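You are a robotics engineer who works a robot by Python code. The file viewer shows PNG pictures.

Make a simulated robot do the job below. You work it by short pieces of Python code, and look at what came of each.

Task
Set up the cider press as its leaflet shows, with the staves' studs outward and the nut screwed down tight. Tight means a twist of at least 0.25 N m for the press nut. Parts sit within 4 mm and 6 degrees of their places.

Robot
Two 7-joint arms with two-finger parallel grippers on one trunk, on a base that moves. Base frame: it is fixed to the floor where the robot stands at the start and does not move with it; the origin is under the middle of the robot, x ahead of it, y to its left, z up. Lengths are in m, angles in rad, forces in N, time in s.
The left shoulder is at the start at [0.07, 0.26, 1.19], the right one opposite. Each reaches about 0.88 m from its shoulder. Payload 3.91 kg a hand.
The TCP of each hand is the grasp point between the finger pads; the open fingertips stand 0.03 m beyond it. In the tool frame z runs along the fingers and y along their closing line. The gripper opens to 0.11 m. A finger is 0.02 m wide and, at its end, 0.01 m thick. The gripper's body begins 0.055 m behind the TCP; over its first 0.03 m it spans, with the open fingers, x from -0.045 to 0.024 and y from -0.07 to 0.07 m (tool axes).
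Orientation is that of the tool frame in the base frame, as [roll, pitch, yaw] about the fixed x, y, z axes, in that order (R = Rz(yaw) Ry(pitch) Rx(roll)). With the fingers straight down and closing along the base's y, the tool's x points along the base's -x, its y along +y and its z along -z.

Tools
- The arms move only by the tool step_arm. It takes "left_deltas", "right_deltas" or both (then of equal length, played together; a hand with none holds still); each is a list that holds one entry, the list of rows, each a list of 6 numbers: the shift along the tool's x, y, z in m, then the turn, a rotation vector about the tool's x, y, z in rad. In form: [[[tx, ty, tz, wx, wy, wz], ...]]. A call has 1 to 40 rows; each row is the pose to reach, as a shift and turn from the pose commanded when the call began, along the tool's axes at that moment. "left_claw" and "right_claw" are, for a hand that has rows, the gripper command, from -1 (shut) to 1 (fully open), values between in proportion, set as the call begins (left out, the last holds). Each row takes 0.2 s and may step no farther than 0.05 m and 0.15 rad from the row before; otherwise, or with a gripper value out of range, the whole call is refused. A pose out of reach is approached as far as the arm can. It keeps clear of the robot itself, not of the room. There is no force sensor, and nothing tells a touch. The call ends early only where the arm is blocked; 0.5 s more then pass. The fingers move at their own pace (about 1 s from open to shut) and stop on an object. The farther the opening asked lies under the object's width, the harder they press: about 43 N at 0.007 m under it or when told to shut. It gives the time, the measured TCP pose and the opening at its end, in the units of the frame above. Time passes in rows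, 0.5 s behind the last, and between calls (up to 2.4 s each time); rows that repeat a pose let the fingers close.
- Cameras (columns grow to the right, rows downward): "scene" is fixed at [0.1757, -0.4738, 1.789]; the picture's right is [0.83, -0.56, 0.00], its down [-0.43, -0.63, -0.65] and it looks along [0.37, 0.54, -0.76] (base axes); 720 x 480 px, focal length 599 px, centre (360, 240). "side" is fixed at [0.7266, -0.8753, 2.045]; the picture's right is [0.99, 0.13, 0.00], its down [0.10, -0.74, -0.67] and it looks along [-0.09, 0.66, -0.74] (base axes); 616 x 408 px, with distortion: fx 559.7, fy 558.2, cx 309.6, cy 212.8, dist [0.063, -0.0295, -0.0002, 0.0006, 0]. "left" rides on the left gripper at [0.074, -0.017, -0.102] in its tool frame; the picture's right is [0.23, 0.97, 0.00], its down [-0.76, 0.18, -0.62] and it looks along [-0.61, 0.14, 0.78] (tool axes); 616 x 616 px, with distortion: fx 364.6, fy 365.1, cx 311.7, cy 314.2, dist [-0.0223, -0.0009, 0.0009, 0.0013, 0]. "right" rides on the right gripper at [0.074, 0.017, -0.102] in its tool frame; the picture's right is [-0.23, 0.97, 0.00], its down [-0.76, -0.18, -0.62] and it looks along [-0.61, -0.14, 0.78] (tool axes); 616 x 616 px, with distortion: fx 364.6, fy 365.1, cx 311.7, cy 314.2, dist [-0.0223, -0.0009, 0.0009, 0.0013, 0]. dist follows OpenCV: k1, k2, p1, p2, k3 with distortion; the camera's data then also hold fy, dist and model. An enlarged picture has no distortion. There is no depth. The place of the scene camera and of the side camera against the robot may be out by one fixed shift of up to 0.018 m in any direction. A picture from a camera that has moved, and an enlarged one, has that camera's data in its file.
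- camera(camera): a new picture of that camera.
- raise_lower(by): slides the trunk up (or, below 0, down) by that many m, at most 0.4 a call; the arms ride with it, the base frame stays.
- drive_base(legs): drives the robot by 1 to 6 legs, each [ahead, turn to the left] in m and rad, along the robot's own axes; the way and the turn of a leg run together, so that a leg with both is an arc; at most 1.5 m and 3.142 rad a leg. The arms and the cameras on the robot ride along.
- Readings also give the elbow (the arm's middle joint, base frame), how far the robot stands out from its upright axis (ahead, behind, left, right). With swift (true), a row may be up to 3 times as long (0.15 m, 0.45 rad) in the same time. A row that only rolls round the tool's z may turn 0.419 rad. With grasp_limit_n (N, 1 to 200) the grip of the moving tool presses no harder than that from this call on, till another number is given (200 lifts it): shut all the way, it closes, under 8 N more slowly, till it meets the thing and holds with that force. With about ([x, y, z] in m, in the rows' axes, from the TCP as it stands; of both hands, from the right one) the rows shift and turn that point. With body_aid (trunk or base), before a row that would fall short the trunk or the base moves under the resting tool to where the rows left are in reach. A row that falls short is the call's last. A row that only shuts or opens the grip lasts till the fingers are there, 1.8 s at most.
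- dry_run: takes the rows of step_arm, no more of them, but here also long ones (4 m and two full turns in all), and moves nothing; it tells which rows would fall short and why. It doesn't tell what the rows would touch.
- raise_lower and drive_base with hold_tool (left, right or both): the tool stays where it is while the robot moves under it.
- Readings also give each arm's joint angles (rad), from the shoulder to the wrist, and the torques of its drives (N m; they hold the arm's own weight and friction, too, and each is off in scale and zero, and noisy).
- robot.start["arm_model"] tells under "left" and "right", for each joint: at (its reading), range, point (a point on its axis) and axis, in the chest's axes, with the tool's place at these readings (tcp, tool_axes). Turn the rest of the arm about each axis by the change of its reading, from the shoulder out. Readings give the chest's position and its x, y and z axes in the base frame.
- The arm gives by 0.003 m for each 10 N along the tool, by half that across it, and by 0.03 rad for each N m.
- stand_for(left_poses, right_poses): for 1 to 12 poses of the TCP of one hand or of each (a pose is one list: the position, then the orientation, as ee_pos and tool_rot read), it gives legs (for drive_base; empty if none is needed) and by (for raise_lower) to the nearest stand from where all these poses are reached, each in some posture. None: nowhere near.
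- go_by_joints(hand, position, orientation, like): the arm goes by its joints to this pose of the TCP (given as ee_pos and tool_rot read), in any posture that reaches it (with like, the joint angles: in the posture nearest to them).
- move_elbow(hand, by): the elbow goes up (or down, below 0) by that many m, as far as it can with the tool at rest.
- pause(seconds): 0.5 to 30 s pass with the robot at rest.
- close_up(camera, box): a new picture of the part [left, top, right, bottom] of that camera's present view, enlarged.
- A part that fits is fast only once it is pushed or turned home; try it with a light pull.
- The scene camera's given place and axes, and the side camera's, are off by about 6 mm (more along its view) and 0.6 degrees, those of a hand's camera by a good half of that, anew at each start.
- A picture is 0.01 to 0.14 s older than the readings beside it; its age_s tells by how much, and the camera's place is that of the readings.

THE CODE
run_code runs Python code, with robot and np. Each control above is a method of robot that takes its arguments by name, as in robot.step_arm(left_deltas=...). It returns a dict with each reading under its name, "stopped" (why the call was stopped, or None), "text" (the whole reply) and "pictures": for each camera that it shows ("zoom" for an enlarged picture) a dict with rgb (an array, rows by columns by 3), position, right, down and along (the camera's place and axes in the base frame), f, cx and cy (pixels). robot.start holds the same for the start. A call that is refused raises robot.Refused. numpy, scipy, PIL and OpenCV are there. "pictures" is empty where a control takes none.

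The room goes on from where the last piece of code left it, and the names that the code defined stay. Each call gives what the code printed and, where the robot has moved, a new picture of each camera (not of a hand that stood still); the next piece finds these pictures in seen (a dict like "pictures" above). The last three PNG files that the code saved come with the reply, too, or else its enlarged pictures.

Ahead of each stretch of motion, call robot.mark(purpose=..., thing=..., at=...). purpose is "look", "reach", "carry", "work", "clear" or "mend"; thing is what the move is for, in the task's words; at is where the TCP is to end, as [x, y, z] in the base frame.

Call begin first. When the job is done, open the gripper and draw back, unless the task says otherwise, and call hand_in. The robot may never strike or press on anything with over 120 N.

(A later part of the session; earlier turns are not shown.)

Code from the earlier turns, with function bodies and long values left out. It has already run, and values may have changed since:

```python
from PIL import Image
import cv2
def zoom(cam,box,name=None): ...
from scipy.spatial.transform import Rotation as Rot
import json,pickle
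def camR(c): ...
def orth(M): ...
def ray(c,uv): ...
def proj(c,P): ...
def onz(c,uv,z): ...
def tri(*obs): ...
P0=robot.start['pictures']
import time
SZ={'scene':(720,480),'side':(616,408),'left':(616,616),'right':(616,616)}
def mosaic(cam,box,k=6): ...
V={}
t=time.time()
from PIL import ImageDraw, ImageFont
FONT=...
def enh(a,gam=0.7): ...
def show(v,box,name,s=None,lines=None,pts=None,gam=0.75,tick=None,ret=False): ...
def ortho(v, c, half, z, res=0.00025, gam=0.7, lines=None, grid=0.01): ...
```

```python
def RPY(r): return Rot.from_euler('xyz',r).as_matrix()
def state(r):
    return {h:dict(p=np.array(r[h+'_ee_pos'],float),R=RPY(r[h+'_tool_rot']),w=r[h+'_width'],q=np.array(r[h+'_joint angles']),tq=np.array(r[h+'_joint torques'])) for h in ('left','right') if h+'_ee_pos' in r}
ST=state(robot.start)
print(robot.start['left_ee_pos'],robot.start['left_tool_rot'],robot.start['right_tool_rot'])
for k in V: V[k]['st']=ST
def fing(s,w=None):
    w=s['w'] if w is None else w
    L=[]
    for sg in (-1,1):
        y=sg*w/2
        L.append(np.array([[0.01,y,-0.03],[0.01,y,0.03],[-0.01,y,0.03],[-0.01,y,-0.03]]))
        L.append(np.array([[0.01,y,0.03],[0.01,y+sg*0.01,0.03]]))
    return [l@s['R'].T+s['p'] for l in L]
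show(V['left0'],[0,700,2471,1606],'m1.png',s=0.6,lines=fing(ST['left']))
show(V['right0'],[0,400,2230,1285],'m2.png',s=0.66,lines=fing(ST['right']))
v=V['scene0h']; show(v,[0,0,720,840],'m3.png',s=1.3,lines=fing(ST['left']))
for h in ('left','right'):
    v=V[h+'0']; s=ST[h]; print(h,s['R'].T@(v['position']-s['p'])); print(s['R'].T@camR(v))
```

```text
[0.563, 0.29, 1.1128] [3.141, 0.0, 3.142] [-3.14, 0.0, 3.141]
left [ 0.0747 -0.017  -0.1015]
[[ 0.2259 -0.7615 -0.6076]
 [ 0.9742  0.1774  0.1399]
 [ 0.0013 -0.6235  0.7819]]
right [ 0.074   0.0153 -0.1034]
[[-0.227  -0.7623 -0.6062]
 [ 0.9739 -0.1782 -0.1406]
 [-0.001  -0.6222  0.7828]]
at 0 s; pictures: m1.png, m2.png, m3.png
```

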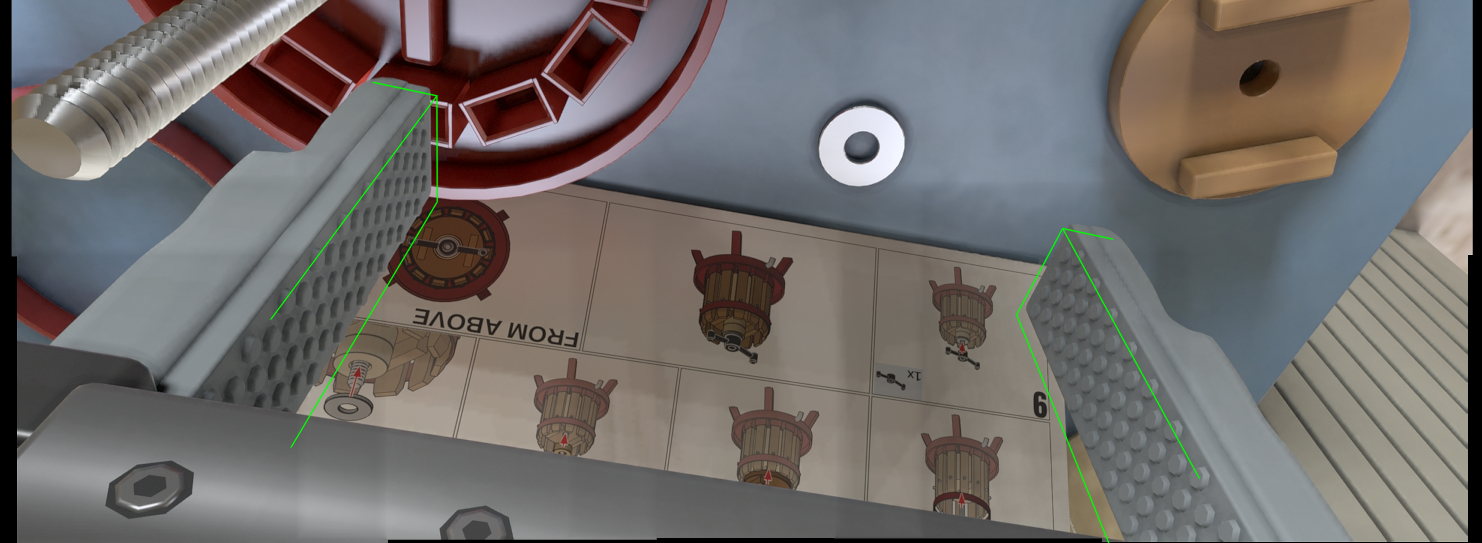

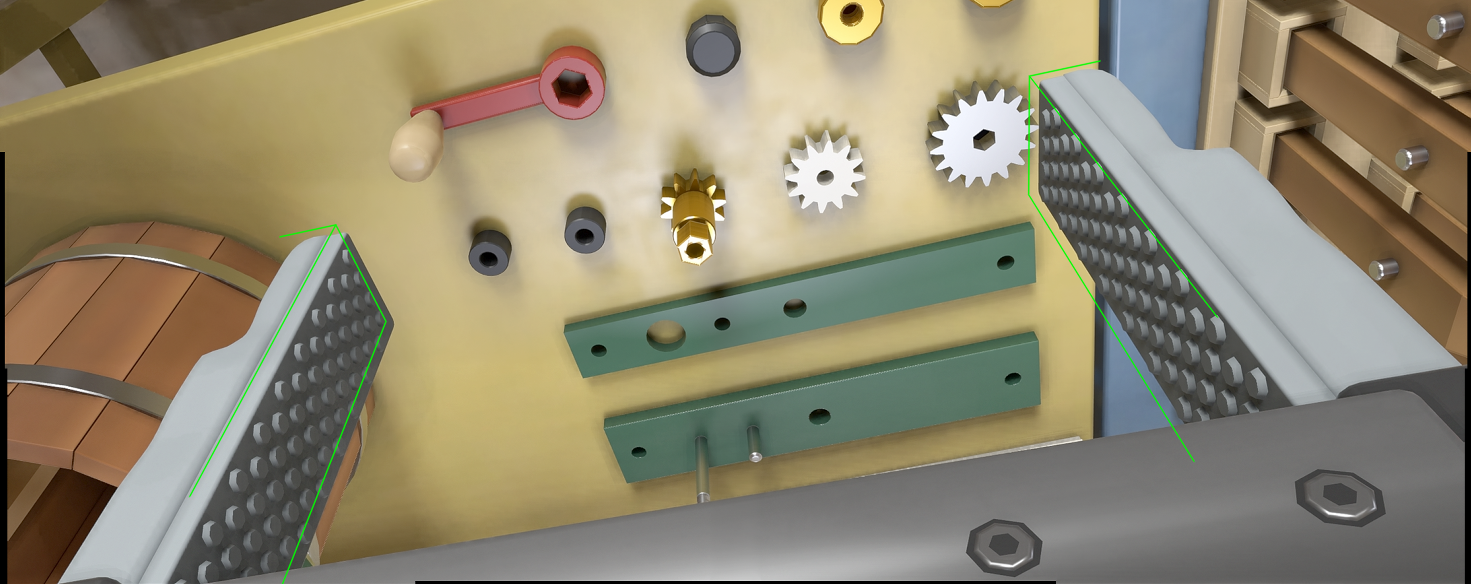

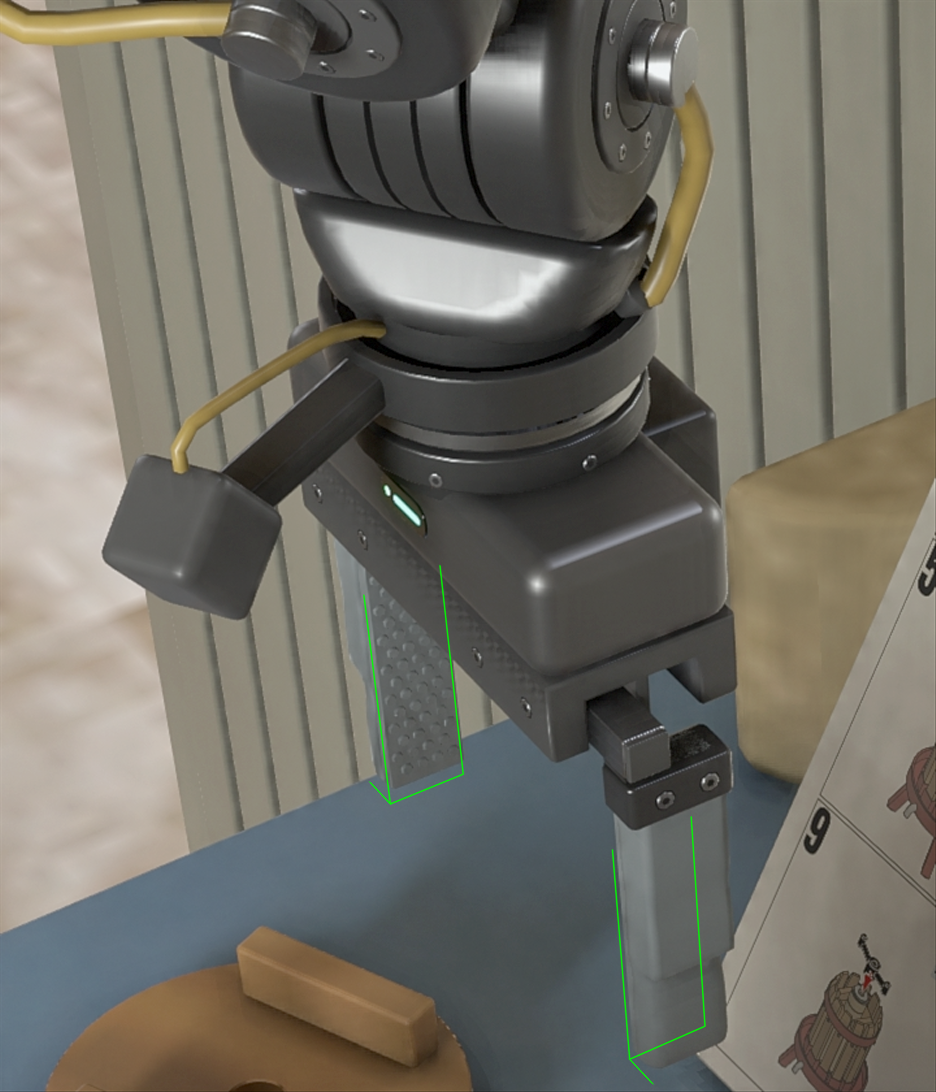

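```python
def sheet(items,name,half=40,s=4,cols=4,gam=0.75):
    # items: (view, (u,v)) ; cross at centre
    n=len(items); rows=(n+cols-1)//cols; w=int(2*half*s)
    im=Image.new('RGB',(cols*(w+4),rows*(w+4)),(255,255,255))
    for i,(v,uv) in enumerate(items):
        M=np.array([[s,0,w/2-uv[0]*s],[0,s,w/2-uv[1]*s]],float)
        a=enh(cv2.warpAffine(v['rgb'],M,(w,w),flags=cv2.INTER_CUBIC),gam)
        t=Image.fromarray(a); d=ImageDraw.Draw(t); c=w/2
        for dx,dy in ((1,0),(-1,0),(0,1),(0,-1)): d.line([c+dx*5,c+dy*5,c+dx*16,c+dy*16],fill=(0,255,0))
        d.text((3,3),f'{i}: {uv[0]:.1f},{uv[1]:.1f}',fill=(255,255,0),font=FONT)
        im.paste(t,((i%cols)*(w+4),(i//cols)*(w+4)))
    im.save(name)
L0,R0=V['left0'],V['right0']
sheet([(L0,(714,846)),(L0,(716,1028)),(L0,(1783,1075)),(L0,(1711,1215)),(R0,(525,754)),(R0,(596,890)),(R0,(1575,526)),(R0,(1575,700)),
       (L0,(250,1514)),(L0,(794,1586)),(R0,(1521,1226)),(R0,(2030,1150))],'m1.png',half=45,s=3.3)
```

```text
at 0 s; pictures: m1.png
```

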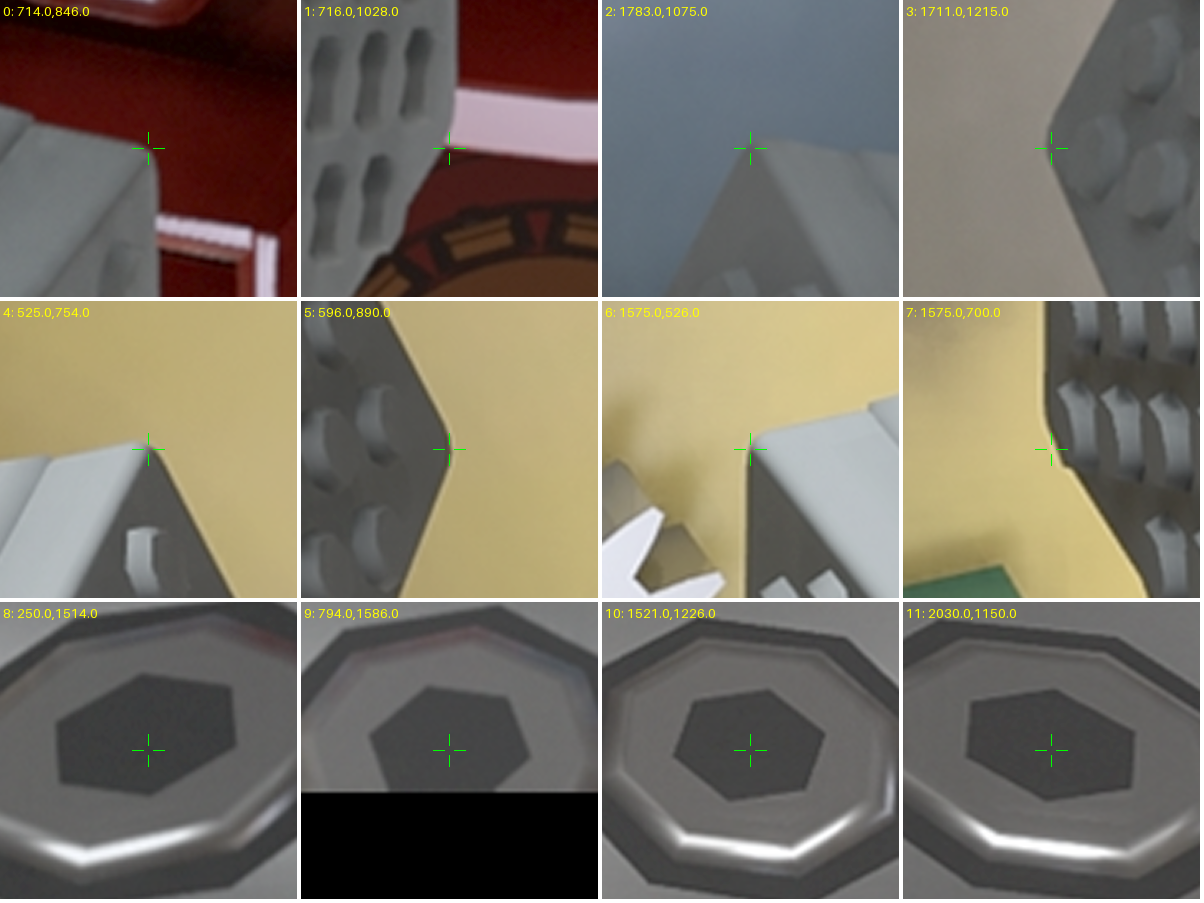

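```python
def zview(cam,c,k=6):
    W,H=SZ[cam]; tw,th=W/k,H/k
    x=min(max(c[0]-tw/2,0),W-tw); y=min(max(c[1]-th/2,0),H-th)
    z=zoom(cam,[float(x),float(y),float(x+tw),float(y+th)]); z=dict(z); z['cam']=cam; z['cx']-=0.5; z['cy']-=0.5
    for k_ in ('position','right','down','along'): z[k_]=np.array(z[k_],float)
    z['st']=ST
    return z
SCREW={}
items=[]
for h,pts in (('left',[(54,379),(192,398),(481,439),(580,451)]),('right',[(81,440),(174,427),(442,387),(570,367)])):
    for i,p in enumerate(pts):
        z=zview(h,p); o,d=ray(P0[h],p); uv=proj(z,o+d*0.1)[0]
        g=cv2.GaussianBlur(z['rgb'].mean(2).astype(np.float32),(0,0),1.2)
        u,v_=int(uv[0]),int(uv[1]); sub=g[v_-60:v_+61,u-60:u+61]; c0=np.median(sub[55:66,55:66])
        m=(sub<c0+11).astype(np.uint8); n,lab=cv2.connectedComponents(m); mm=lab==lab[60,60]
        yy,xx=np.nonzero(mm); c=(xx.mean()+u-60,yy.mean()+v_-60)
        SCREW[h,i]=(z,c); items.append((z,c)); print(h,i,len(xx),c)
sheet(items,'m1.png',half=70,s=2)
```

```text
left 0 3216 (np.float64(312.17164179104475), np.float64(294.99098258706465))
left 1 2936 (np.float64(311.0800408719346), np.float64(301.8576294277929))
left 2 2088 (np.float64(307.85201149425285), np.float64(295.73659003831415))
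left 3 1752 (np.float64(399.0308219178082), np.float64(302.8744292237443))
right 0 1432 (np.float64(308.0195530726257), np.float64(302.35614525139664))
right 1 1714 (np.float64(305.5192532088681), np.float64(301.30455075845975))
right 2 2506 (np.float64(305.3148443735036), np.float64(302.1492418196329))
right 3 2774 (np.float64(336.1816870944484), np.float64(303.6903388608508))
at 0 s; pictures: m1.png
```

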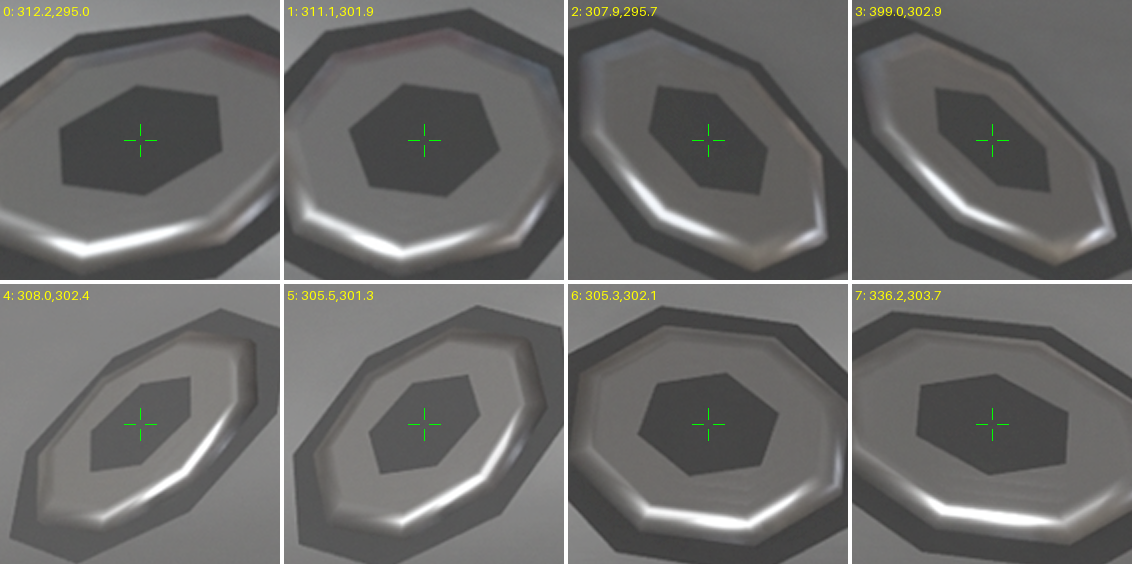

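```python
lib=r'''
import numpy as np, cv2
from scipy.spatial.transform import Rotation as Rot
from scipy.optimize import least_squares
PAR={}; PRI={}; OBS={}; STOPS={}
def addpar(n,v,s):
    PAR[n]=np.array(v,float).ravel().copy(); PRI[n]=(PAR[n].copy(),np.broadcast_to(np.array(s,float),PAR[n].shape).copy())
def rv(w):
    return cv2.Rodrigues(np.array(w,float))[0]
MOUNT={}
def tcp_of(stop,h,P=None):
    P=P or PAR; s=STOPS[stop][h]; d=P['tcp',stop,h]
    return s['p']+d[:3], rv(d[3:])@s['R']
def cam_of(v,P=None):
    P=P or PAR; c=v['cam']
    if c in ('scene','side'):
        d=P['cam',c]; pos=v['position']+d[:3]; R=rv(d[3:])@orth(camR(v))
    else:
        p,Rt=tcp_of(v['stop'],c,P); d=P['cam',c]; mp,mR=MOUNT[c]
        pos=p+Rt@(mp+d[:3]); R=Rt@rv(d[3:])@mR
    o={k:v[k] for k in ('f','cx','cy','fy','dist','rgb','cam') if k in v}
    o.update(position=pos,right=R[:,0],down=R[:,1],along=R[:,2]); return o
class Track(dict):
    def __init__(s,d): dict.__init__(s,d); s.used=set()
    def __getitem__(s,k): s.used.add(k); return dict.__getitem__(s,k)
def resid(o,P):
    v,fn,uv,nrm,sig=o
    e=proj(cam_of(v,P),fn(P))-uv
    return (e.ravel() if nrm is None else (e*nrm).sum(1))/sig
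def solve(free=None,keys=None,iters=6,verbose=True,c=2.0):
    keys=list(OBS) if keys is None else keys
    dep={}
    for k in keys:
        T=Track(PAR); resid(OBS[k],T); dep[k]=T.used
    names=[n for n in PAR if (free is None or n in free) and any(n in d for d in dep.values())]
    keys=[k for k in keys if dep[k]&set(names)]
    off={};N=0
    for n in names: off[n]=N; N+=len(PAR[n])
    for it in range(iters):
        H=np.zeros((N,N)); g=np.zeros(N)
        for n in names:
            m,s=PRI[n]; i=np.arange(off[n],off[n]+len(m)); H[i,i]+=1/s**2; g[i]+=(PAR[n]-m)/s**2
        for k in keys:
            o=OBS[k]; r=resid(o,PAR); idx=[];J=[]
            if len(r)==0: continue
            for n in dep[k]:
                if n not in off: continue
                for j in range(len(PAR[n])):
                    old=PAR[n][j]; PAR[n][j]=old+1e-6; J.append((resid(o,PAR)-r)/1e-6); PAR[n][j]=old; idx.append(off[n]+j)
            J=np.array(J).T; w=1/(1+(r/c)**2) if it>0 else 1/np.sqrt(1+(r/c/5)**2)
            H[np.ix_(idx,idx)]+=J.T@(J*w[:,None]); g[idx]+=J.T@(w*r)
        d=-np.linalg.solve(H,g)
        for n in names: PAR[n]+=d[off[n]:off[n]+len(PAR[n])]
    C=np.sqrt(np.diag(np.linalg.inv(H)))
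    SIG={n:C[off[n]:off[n]+len(PAR[n])] for n in names}
    if verbose:
        print({k:(len(resid(OBS[k],PAR)),round(float(np.median(np.abs(resid(OBS[k],PAR)))*OBS[k][4]*1.48),2)) for k in keys})
    return SIG
def edges(name,v,fn,w=5,sig=1.5,keep=None,minmag=2.5,mask=None,blur=0.8):
    """fn(P)->(pts Nx3, tangents Nx3)"""
    c=cam_of(v); X,T=fn(PAR); uv=proj(c,X); t=proj(c,X+1e-4*T)-uv; t/=np.linalg.norm(t,axis=1)[:,None]+1e-12
    n=np.stack([-t[:,1],t[:,0]],1); ss=np.arange(-w-1,w+1.01,0.5); tt=np.arange(-2,2.1,1.)
    G=uv[:,None,None,:]+ss[None,:,None,None]*n[:,None,None,:]+tt[None,None,:,None]*t[:,None,None,:]
    if 'blur' not in v: v['blur']=cv2.GaussianBlur((255*(v['rgb']/255.)**0.7).astype(np.float32),(0,0),blur)
    G2=G.reshape(len(uv),-1,2).astype(np.float32)
    I=cv2.remap(v['blur'],G2[...,0],G2[...,1],cv2.INTER_LINEAR).reshape(len(uv),len(ss),len(tt),3).mean(2)
    D=np.linalg.norm(I[:,2:]-I[:,:-2],axis=2); s2=ss[1:-1]
    Dw=D*np.exp(-0.5*(s2/(w*0.9))**2); j=Dw.argmax(1); ar=np.arange(len(uv))
    h,wd=v['rgb'].shape[:2]
    ok=(j>0)&(j<len(s2)-1)&(D[ar,j]>minmag)&(uv[:,0]>w+4)&(uv[:,0]<wd-w-4)&(uv[:,1]>w+4)&(uv[:,1]<h-w-4)&(I.sum(2).min(1)>1)
    ok&=((X-c['position'])@c['along']>0.02)
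    j=j.clip(1,len(s2)-2); a,b,cc=D[ar,j-1],D[ar,j],D[ar,j+1]; den=a-2*b+cc
    s=s2[j]+np.where(den<-1e-6,0.25*(a-cc)/np.minimum(den,-1e-6),0).clip(-0.5,0.5)
    if keep is not None: ok&=keep
    if mask is not None: ok&=mask(uv)
    idx=np.nonzero(ok)[0]
    OBS[name]=(v,(lambda P,fn=fn,idx=idx: fn(P)[0][idx]),(uv+s[:,None]*n)[idx],n[idx],sig)
    return len(idx)
def circ(c,r,n=48,a0=0,a1=2*np.pi):
    a=np.linspace(a0,a1,n); return np.array(c)+r*np.stack([np.cos(a),np.sin(a),0*a],1), np.stack([-np.sin(a),np.cos(a),0*a],1)
def segs(L,n=4,m=0.15):
    L=np.array(L); s=np.linspace(m,1-m,n)[None,:,None]; d=L[:,1]-L[:,0]
    return (L[:,:1]+s*d[:,None]).reshape(-1,3), np.repeat(d/np.linalg.norm(d,axis=1)[:,None],n,0)
'''
exec(lib)
MR=orth(np.array([[0.2266,-0.7619,-0.6069],[0.974,0.1778,0.1403],[0,-0.6229,0.7823]]))
MOUNT['left']=(np.array([0.0743,-0.0166,-0.1024]),MR)
MOUNT['right']=(np.array([0.0743,0.0166,-0.1024]),np.diag([1,-1,1])@MR@np.diag([-1,1,1]))
for c in ('scene','side'): addpar(('cam',c),np.zeros(6),[0.012]*3+[0.01]*3)
for c in ('left','right'): addpar(('cam',c),np.zeros(6),[0.003]*3+[0.005]*3)
def addstop(name,st):
    STOPS[name]=st
    for h in st: addpar(('tcp',name,h),np.zeros(6),[0.0006]*3+[0.001]*3)
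addstop(0,ST)
for k in V: V[k]['stop']=0
for k in SCREW: SCREW[k][0]['stop']=0
addpar('base',[0.575,0.171,0.905,0.013],[0.05,0.05,0.05,0.1])
addpar('sock',[0.076,0.0165,0.0095],[0.003,0.002,0.002])
def sockpt(P,k,r,t,dz=0):
    b=P['base']; s=P['sock']; a=b[3]+np.array(k)*np.pi/6; rr=s[0]+np.array(r)*s[2]; tt=np.array(t)*s[1]
    return np.stack([b[0]+rr*np.cos(a)-tt*np.sin(a),b[1]+rr*np.sin(a)+tt*np.cos(a),b[2]+dz+0*a],-1)
picks={'scene0':[(0,-1,1,789,424),(0,1,1,864,423),(0,1,-1,866,556),(0,-1,-1,789,557),(3,1,1,453,152),(3,1,-1,585,151),(3,-1,-1,585,227),(3,-1,1,454,229),(6,1,-1,179,432),(6,-1,-1,255,431),(6,-1,1,256,564),(6,1,1,181,565),(9,-1,-1,460,762),(9,-1,1,592,761),(9,1,1,593,836),(9,1,-1,461,838)],
'side0':[(0,-1,1,746,436),(0,1,1,822,435),(0,1,-1,824,567),(0,-1,-1,748,568),(3,1,-1,542,164),(3,-1,-1,545,240),(6,1,-1,139,447),(6,-1,-1,216,446),(6,-1,1,217,578),(6,1,1,141,580),(9,-1,-1,421,772),(9,-1,1,554,770),(9,1,1,555,846),(9,1,-1,422,848)],
'left0':[(3,1,1,443,158),(3,1,-1,574,155),(3,-1,-1,576,230),(3,-1,1,445,233),(9,-1,-1,455,765),(9,-1,1,587,762),(9,1,1,588,838),(9,1,-1,456,840),(0,-1,1,778,427),(0,1,1,854,425),(6,-1,-1,248,438),(6,-1,1,250,569)]}
for k,pk in picks.items():
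    pk=np.array(pk,float); W=np.stack([0.573+(pk[:,3]-500)*0.00025,0.171-(pk[:,4]-500)*0.00025,np.full(len(pk),0.905)],1)
    OBS['sp',k]=(V[k],(lambda P,pk=pk: sockpt(P,pk[:,0],pk[:,1],pk[:,2])),proj(V[k],W),None,1.2)
addpar('fing',[0.0098,0.0555,0.030],[0.0005,0.0006,0.0005])
addpar('screw',[0.024,0.03,0.05,-0.06],[0.002,0.01,0.01,0.01])
def toolpts(P,stop,h,pts):
    p,R=tcp_of(stop,h,P); return np.array(pts)@R.T+p
FP={'left':[(716.3,845),(717,1020),(1781.5,1072),(1708,1213)],'right':[(526,751),(599,889),(1574,522),(1573,695)]}
for h in FP:
    OBS['fing',h]=(V[h+'0'],(lambda P,h=h: toolpts(P,0,h,P['fing']*np.array([[1,-1,1],[-1,-1,1],[1,1,1],[-1,1,1]]))),np.array(FP[h],float),None,2.0)
    for i in range(4):
        OBS['screw',h,i]=(SCREW[h,i][0],(lambda P,h=h,i=i: toolpts(P,0,h,[[P['screw'][0],[-P['screw'][2],-P['screw'][1],P['screw'][1],P['screw'][2]][i],P['screw'][3]]])),np.array([SCREW[h,i][1]]),None,1.5)
SIG=solve(iters=8)
for n in PAR: print(n,PAR[n],SIG.get(n))
```

```text
{('sp', 'scene0'): (32, 0.37), ('sp', 'side0'): (28, 0.47), ('sp', 'left0'): (24, 0.76), ('fing', 'left'): (8, 1.5), ('screw', 'left', 0): (2, 0.46), ('screw', 'left', 1): (2, 0.14), ('screw', 'left', 2): (2, 0.41), ('screw', 'left', 3): (2, 0.32), ('fing', 'right'): (8, 0.59), ('screw', 'right', 0): (2, 0.26), ('screw', 'right', 1): (2, 0.24), ('screw', 'right', 2): (2, 0.19), ('screw', 'right', 3): (2, 0.14)}
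('cam', 'scene') [ 0.004   0.0001 -0.0022 -0.0016 -0.      0.0047] [0.0041 0.0058 0.0052 0.0031 0.0031 0.0023]
('cam', 'side') [ 0.0076 -0.0015 -0.0013  0.0016 -0.0015 -0.0016] [0.0064 0.0086 0.0078 0.0039 0.0038 0.0029]
('cam', 'left') [-0.0015 -0.0004  0.0021 -0.0023 -0.0023  0.0026] [0.0007 0.0003 0.0012 0.0009 0.0027 0.0012]
('cam', 'right') [ 0.0018 -0.002  -0.0022  0.0006 -0.002   0.0061] [0.0007 0.0002 0.0012 0.001  0.0029 0.0012]
('tcp', 0, 'left') [-0.      0.      0.     -0.0002 -0.0002 -0.0001] [0.0006 0.0006 0.0006 0.001  0.001  0.001 ]
('tcp', 0, 'right') [0. 0. 0. 0. 0. 0.] [0.0006 0.0006 0.0006 0.001  0.001  0.001 ]
base [0.5791 0.172  0.9029 0.0175] [0.0012 0.0009 0.0026 0.0017]
sock [0.076  0.0165 0.0094] [0.0005 0.0001 0.0001]
fing [0.0097 0.0556 0.03  ] [0.0001 0.0005 0.0005]
screw [ 0.024   0.025   0.0456 -0.0639] [0.0005 0.0003 0.0005 0.0009]
at 0 s; pictures: none, as the robot has not moved
```

```python
show(V['side0'],[0,0,1498,900],'m1.png',s=1)
show(V['side0'],[0,880,1498,1773],'m2.png',s=1)
show(V['scene0'],[1150,1300,2650,2520],'m3.png',s=1)
```

```text
at 0 s; pictures: m1.png, m2.png, m3.png
```

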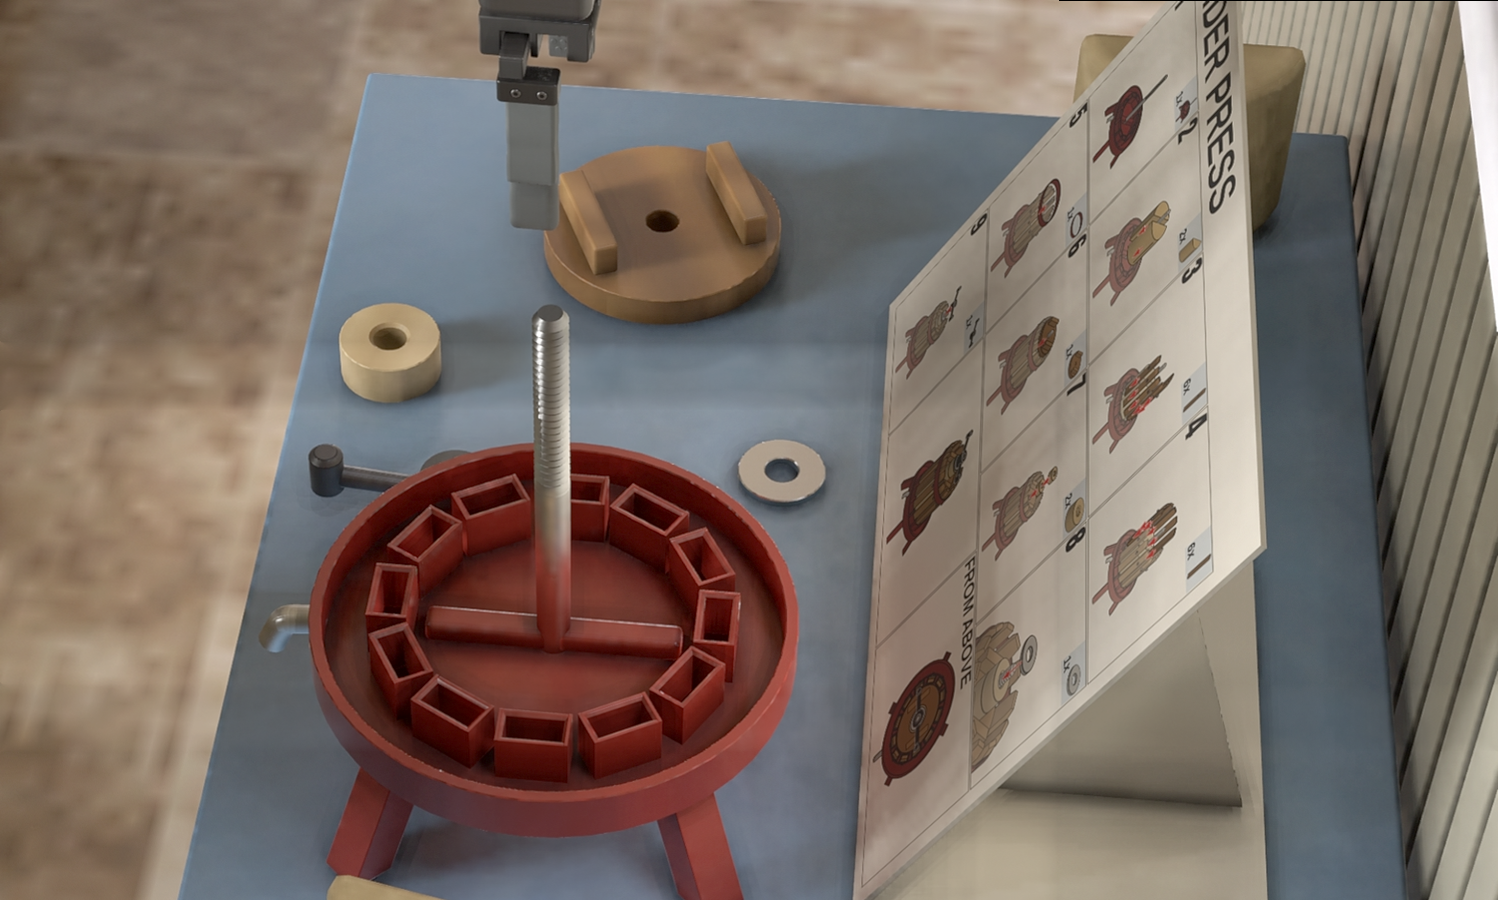

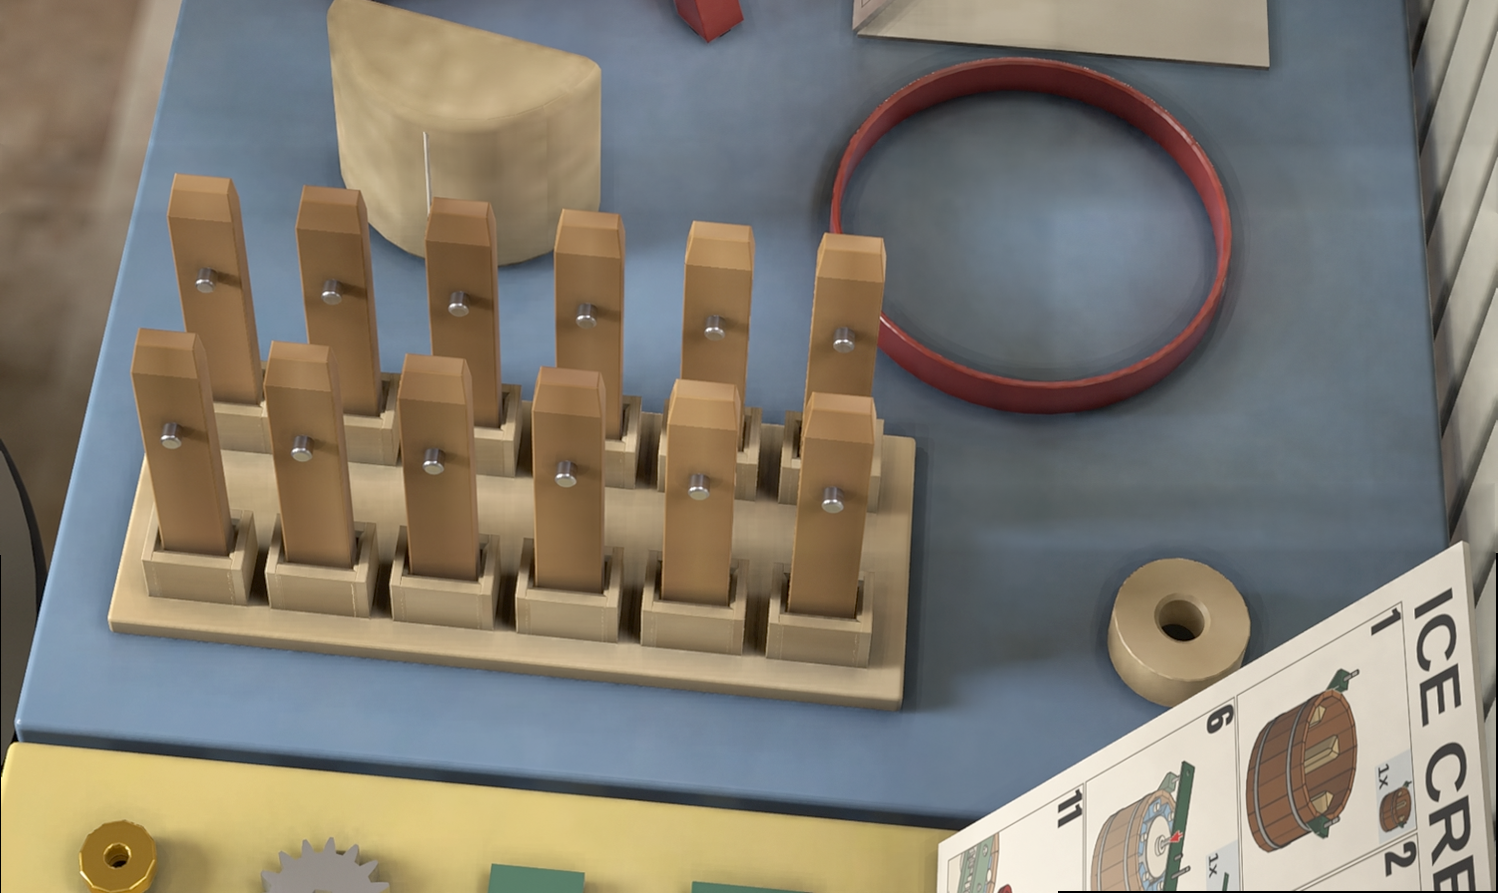

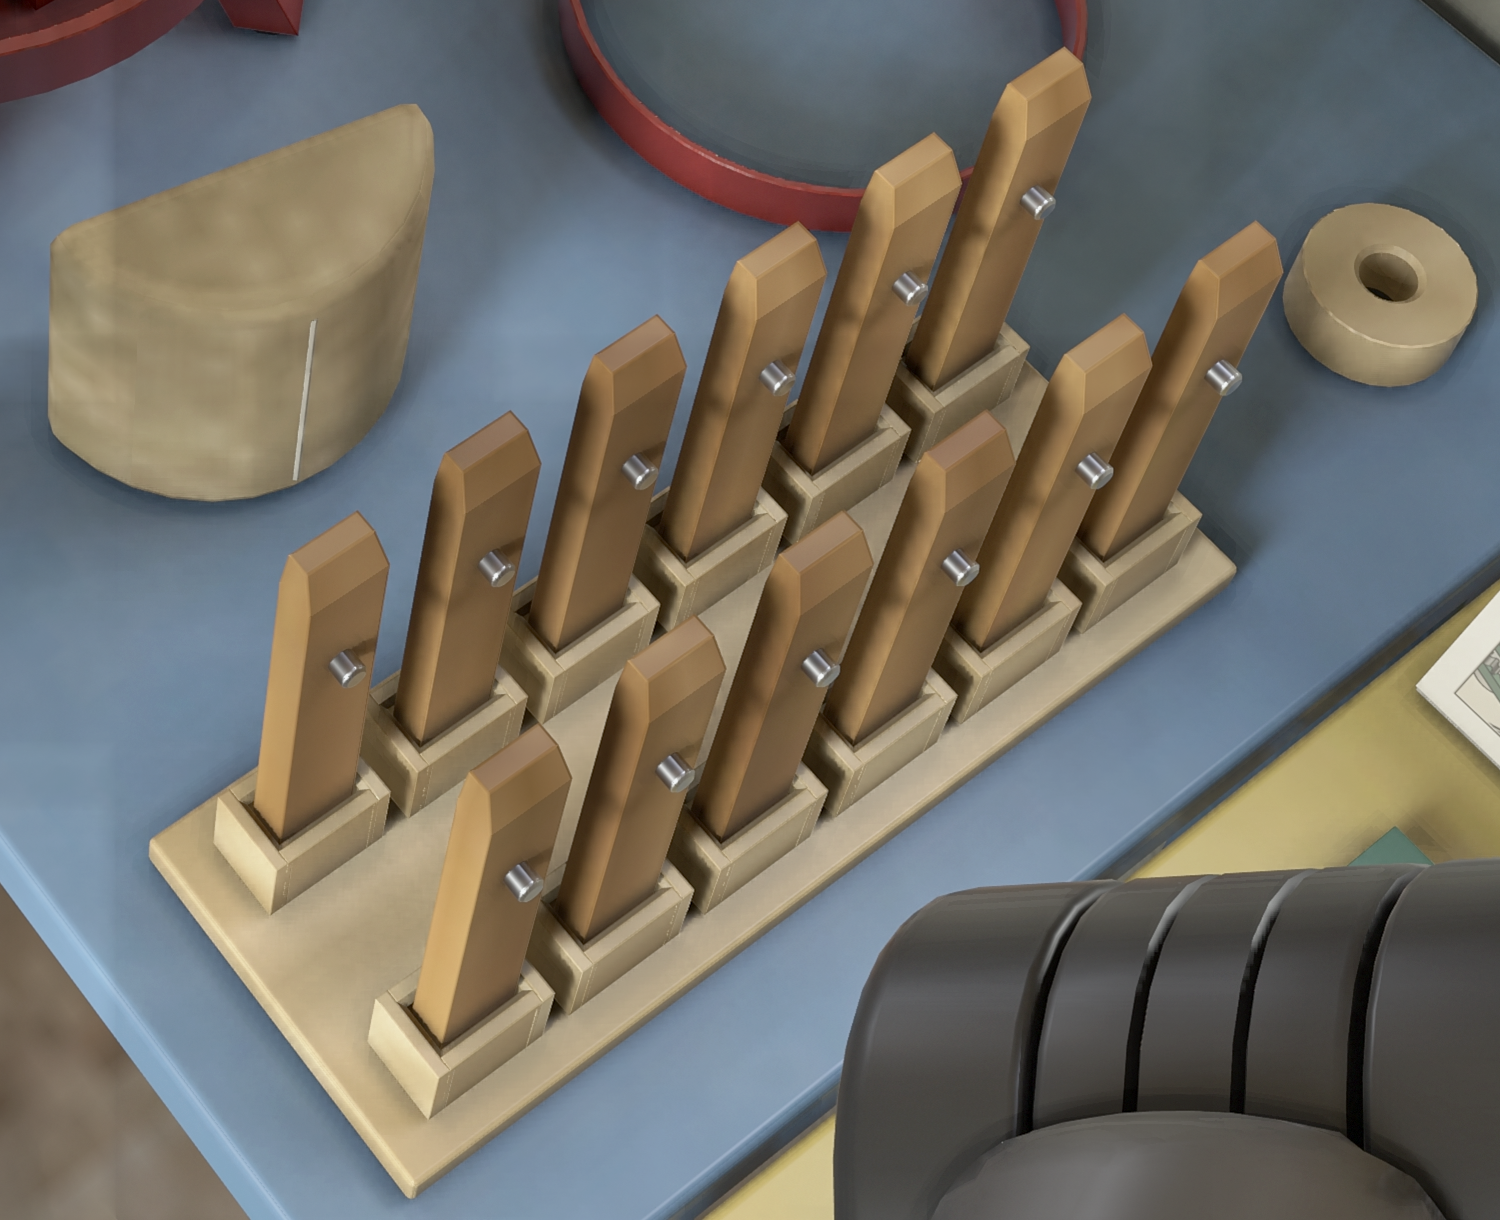

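```python
sc=np.array([(289,555),(357,511),(445,453),(511,410),(594,354),(657,315),(736,262),(799,222),(875,171),(933,133),(1008,84),(1065,47),(471,771),(540,722),(627,661),(696,614),(779,554),(844,510),(925,453),(987,410),(1063,355),(1125,314),(1198,261),(1256,221)],float)+[1150,1300]
sd=np.array([(176,174),(231,178),(304,186),(359,190),(433,197),(489,202),(562,209),(618,213),(692,221),(748,225),(824,233),(880,238),(139,328),(196,333),(271,341),(329,346),(405,354),(463,359),(540,367),(598,372),(676,379),(734,385),(813,393),(872,397)],float)+[0,880]
stc=np.array([(352,675),(503,574),(646,477),(784,383),(916,294),(1045,208),(531,888),(682,779),(827,673),(966,574),(1101,477),(1231,383)],float)+[1150,1300]
std=np.array([(205,284),(331,295),(458,307),(586,319),(714,331),(843,343),(170,439),(301,452),(433,465),(565,477),(698,490),(832,503)],float)+[0,880]
addpar('rack',[0.485,-0.16,0.99,0.015,0.049,0.068],[.05,.05,.05,.1,.01,.01])
addpar('stave',[0.0105,0.0035,0.013,0.006,0.014,0.045,0.015],[.003,.0003,.003,.002,.01,.02,.005]) # top hw, top ht, hw, ht, chamfer h, stud depth, stud tip
def rackpt(P,i,u,w,dz):
    r=P['rack']; i=np.array(i).astype(int); x=(i%6)*r[4]+u; y=-(i//6)*r[5]+w; c,s=np.cos(r[3]),np.sin(r[3])
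    return np.stack([r[0]+c*x-s*y,r[1]+s*x+c*y,r[2]+dz+0*x],-1)
ii=np.repeat(np.arange(12),2); sg=np.tile([-1,1],12)
for k,a,b in (('scene0',sc,stc),('side0',sd,std)):
    OBS['stop',k]=(V[k],lambda P: rackpt(P,ii,sg*P['stave'][0],P['stave'][1],0),a,None,1.0)
    OBS['stud',k]=(V[k],lambda P: rackpt(P,np.arange(12),0,-P['stave'][6],-P['stave'][5]),b,None,1.5)
OBS['stud','right0']=(V['right0'],lambda P: rackpt(P,[6,7,8],0,-P['stave'][6],-P['stave'][5]),np.array([(2190,438),(2142,638),(2098,808.)]),None,2.5)
def addpt(name,obs,sig=1.5):
    X,e=tri(*[(cam_of(V[k]),uv) for k,uv in obs.items()]); addpar(('pt',name),X,1.)
    for k,uv in obs.items(): OBS['pt',name,k]=(V[k],lambda P,n=name: P['pt',n][None],np.array([uv],float),None,sig)
    print(name,X,e)
addpt('washer',{'scene0':(996,802),'side0':(781,470),'left0':(1436,942)},2)
addpt('block1',{'scene0':(415,914),'side0':(389,336),'left0':(1985,140)},2.5)
addpt('plate',{'scene0':(587,605),'side0':(662,220),'left0':(2099,828)},2)
addpt('spin',{'scene0':(1066,656),'side0':(550,313),'left0':(80,944)},2)
addpt('nut',{'scene0':(677,1018),'left0':(1454,292)},2)
addpt('block2',{'scene0':(2540,1572),'side0':(1181,1497)},2)
addpt('gold',{'right0':(1510,360),'side0':(117,1735)},2)
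addpt('rackc',{'right0':(1867,172),'side0':(110,1497),'scene0':(1561,2485)},3)
SIG=solve(iters=6)
for n in PAR: print(n,PAR[n],SIG.get(n))
```

```text
washer [0.6704 0.3732 0.8037] [0.7, 0.4, 0.4]
block1 [0.4543 0.4281 0.8218] [0.0, 0.3, 0.2]
plate [0.5872 0.5459 0.8179] [0.4, 0.2, 0.4]
spin [0.579  0.1719 1.0827] [0.7, 0.4, 0.8]
nut [0.5064 0.3228 0.8302] [0.3, 0.3]
block2 [ 0.8827 -0.2047  0.8249] [0.2, 0.2]
gold [ 0.4827 -0.3511  0.812 ] [0.5, 0.5]
rackc [ 0.4565 -0.2523  0.8071] [1.3, 1.4, 0.3]
{('sp', 'scene0'): (32, 0.35), ('sp', 'side0'): (28, 0.38), ('sp', 'left0'): (24, 0.74), ('fing', 'left'): (8, 1.65), ('screw', 'left', 0): (2, 0.42), ('screw', 'left', 1): (2, 0.26), ('screw', 'left', 2): (2, 0.38), ('screw', 'left', 3): (2, 0.31), ('fing', 'right'): (8, 0.39), ('screw', 'right', 0): (2, 0.11), ('screw', 'right', 1): (2, 0.02), ('screw', 'right', 2): (2, 0.06), ('screw', 'right', 3): (2, 0.08), ('stop', 'scene0'): (48, 0.63), ('stud', 'scene0'): (24, 1.02), ('stop', 'side0'): (48, 0.7), ('stud', 'side0'): (24, 0.75), ('stud', 'right0'): (6, 1.4), ('pt', 'washer', 'scene0'): (2, 2.15), ('pt', 'washer', 'side0'): (2, 0.69), ('pt', 'washer', 'left0'): (2, 1.21), ('pt', 'block1', 'scene0'): (2, 0.38), ('pt', 'block1', 'side0'): (2, 0.67), ('pt', 'block1', 'left0'): (2, 0.26), ('pt', 'plate', 'scene0'): (2, 1.12), ('pt', 'plate', 'side0'): (2, 0.62), ('pt', 'plate', 'left0'): (2, 0.76), ('pt', 'spin', 'scene0'): (2, 2.25), ('pt', 'spin', 'side0'): (2, 1.99), ('pt', 'spin', 'left0'): (2, 0.71), ('pt', 'nut', 'scene0'): (2, 1.08), ('pt', 'nut', 'left0'): (2, 0.69), ('pt', 'block2', 'scene0'): (2, 0.5), ('pt', 'block2', 'side0'): (2, 0.75), ('pt', 'gold', 'right0'): (2, 1.43), ('pt', 'gold', 'side0'): (2, 2.08), ('pt', 'rackc', 'right0'): (2, 7.8), ('pt', 'rackc', 'side0'):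 (2, 2.88), ('pt', 'rackc', 'scene0'): (2, 2.05)}
('cam', 'scene') [ 0.0034  0.0018 -0.004  -0.0019 -0.001   0.0052] [0.0019 0.0017 0.0022 0.0016 0.0016 0.0015]
('cam', 'side') [ 0.0056  0.0006  0.0013 -0.0002 -0.0018 -0.0021] [0.0032 0.0022 0.0031 0.0017 0.0018 0.0017]
('cam', 'left') [-0.0017 -0.0004  0.0021 -0.0022 -0.0003  0.0029] [0.0007 0.0002 0.0011 0.0009 0.0021 0.0011]
('cam', 'right') [ 0.0015 -0.0019 -0.0022  0.0007 -0.0006  0.0065] [0.0007 0.0002 0.0012 0.0009 0.0023 0.0012]
('tcp', 0, 'left') [-0.0004  0.0001  0.0001 -0.0002  0.     -0.0004] [0.0006 0.0006 0.0006 0.0009 0.001  0.0009]
('tcp', 0, 'right') [ 0.0003 -0.0001 -0.      0.0002 -0.0001 -0.0005] [0.0006 0.0006 0.0006 0.001  0.001  0.001 ]
base [0.5781 0.1722 0.9034 0.0175] [0.001  0.0006 0.0015 0.0014]
sock [0.0759 0.0165 0.0094] [0.0001 0.0001 0.0001]
fing [0.0097 0.0555 0.03  ] [0.0001 0.0005 0.0005]
screw [ 0.0239  0.025   0.0455 -0.0639] [0.0005 0.0003 0.0005 0.0009]
rack [ 0.4878 -0.1554  0.9819  0.0204  0.0499  0.0699] [0.001  0.0009 0.0016 0.0016 0.0001 0.0002]
stave [0.0108 0.0035 0.013  0.006  0.014  0.0481 0.014 ] [0.0001 0.0003 0.003  0.002  0.01   0.0003 0.0003]
('pt', 'washer') [0.6694 0.3732 0.8038] [0.0014 0.0012 0.0022]
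('pt', 'block1') [0.4537 0.4285 0.8215] [0.0011 0.0014 0.0025]
('pt', 'plate') [0.5863 0.5461 0.8176] [0.0014 0.0024 0.0031]
('pt', 'spin') [0.5778 0.1722 1.0827] [0.0009 0.0007 0.0014]
('pt', 'nut') [0.5054 0.3229 0.8305] [0.0011 0.0009 0.0022]
('pt', 'block2') [ 0.882  -0.2035  0.8246] [0.0017 0.0013 0.0023]
('pt', 'gold') [ 0.4817 -0.3521  0.8149] [0.0012 0.0011 0.0026]
('pt', 'rackc') [ 0.4561 -0.2521  0.8087] [0.0013 0.0014 0.0031]
at 0 s; pictures: none, as the robot has not moved
```

```python
def short(keys=None):
    for n in (keys or PAR): print(n,PAR[n],SIG.get(n))
SC,SD,LF,RT=V['scene0'],V['side0'],V['left0'],V['right0']
def C(v): return cam_of(v)
# rough radii from picks
def rad(v,uv,c): return np.linalg.norm(onz(C(v),uv,c[2])-c)
print('washer',rad(SD,(738,470),PAR['pt','washer']),rad(SD,(764,470),PAR['pt','washer']))
print('block',rad(SD,(1112,1497),PAR['pt','block2']),rad(SD,(1154,1497),PAR['pt','block2']),rad(SD,(1159,1499),PAR['pt','block2']))
print('plate',rad(SD,(544,225),PAR['pt','plate']),rad(SD,(646,220),PAR['pt','plate']))
print('nut',rad(SC,(628,1018),PAR['pt','nut']),rad(SC,(653,1018),PAR['pt','nut']))
for z in (0.815,0.82,0.825):
    print('hoop',z,[onz(C(SD),uv,z) for uv in ((832,1085),(1231,1105),(1030,938))],[onz(C(SC),uv,z) for uv in ((1712,1280),(2236,1300),(1970,1084))])
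Image.fromarray(np.hstack([ortho(C(SC),(0.80,0.0),0.11,0.82,res=0.0003),ortho(C(SD),(0.80,0.0),0.11,0.82,res=0.0003)])).save('m1.png')
Image.fromarray(np.hstack([ortho(C(SC),(0.565,-0.04),0.08,0.91,res=0.0002),ortho(C(SD),(0.565,-0.04),0.08,0.91,res=0.0002)])).save('m2.png')
Image.fromarray(np.hstack([ortho(C(v),(0.586,0.546),0.075,0.832,res=0.0003) for v in (SC,SD,LF)])).save('m3.png')
```

```text
washer 0.022497109324584565 0.008939201717291593
block 0.027666613268926016 0.010934046887070746 0.009111455895073743
plate 0.06546813230330682 0.0087228462510698
nut 0.016893708760823366 0.008043202837599977
hoop 0.815 [array([ 0.7277, -0.0178,  0.815 ]), array([ 0.9023, -0.0056,  0.815 ]), array([0.8108, 0.0748, 0.815 ])] [array([0.7449, 0.0363, 0.815 ]), array([ 0.8864, -0.0687,  0.815 ]), array([0.8767, 0.0529, 0.815 ])]
hoop 0.82 [array([ 0.7277, -0.0213,  0.82  ]), array([ 0.9016, -0.0091,  0.82  ]), array([0.8105, 0.0709, 0.82  ])] [array([0.742 , 0.0337, 0.82  ]), array([ 0.8828, -0.0708,  0.82  ]), array([0.8731, 0.0502, 0.82  ])]
hoop 0.825 [array([ 0.7277, -0.0247,  0.825 ]), array([ 0.9009, -0.0127,  0.825 ]), array([0.8102, 0.0671, 0.825 ])] [array([0.7391, 0.0311, 0.825 ]), array([ 0.8791, -0.0729,  0.825 ]), array([0.8695, 0.0475, 0.825 ])]
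at 0 s; pictures: m1.png, m2.png, m3.png
```

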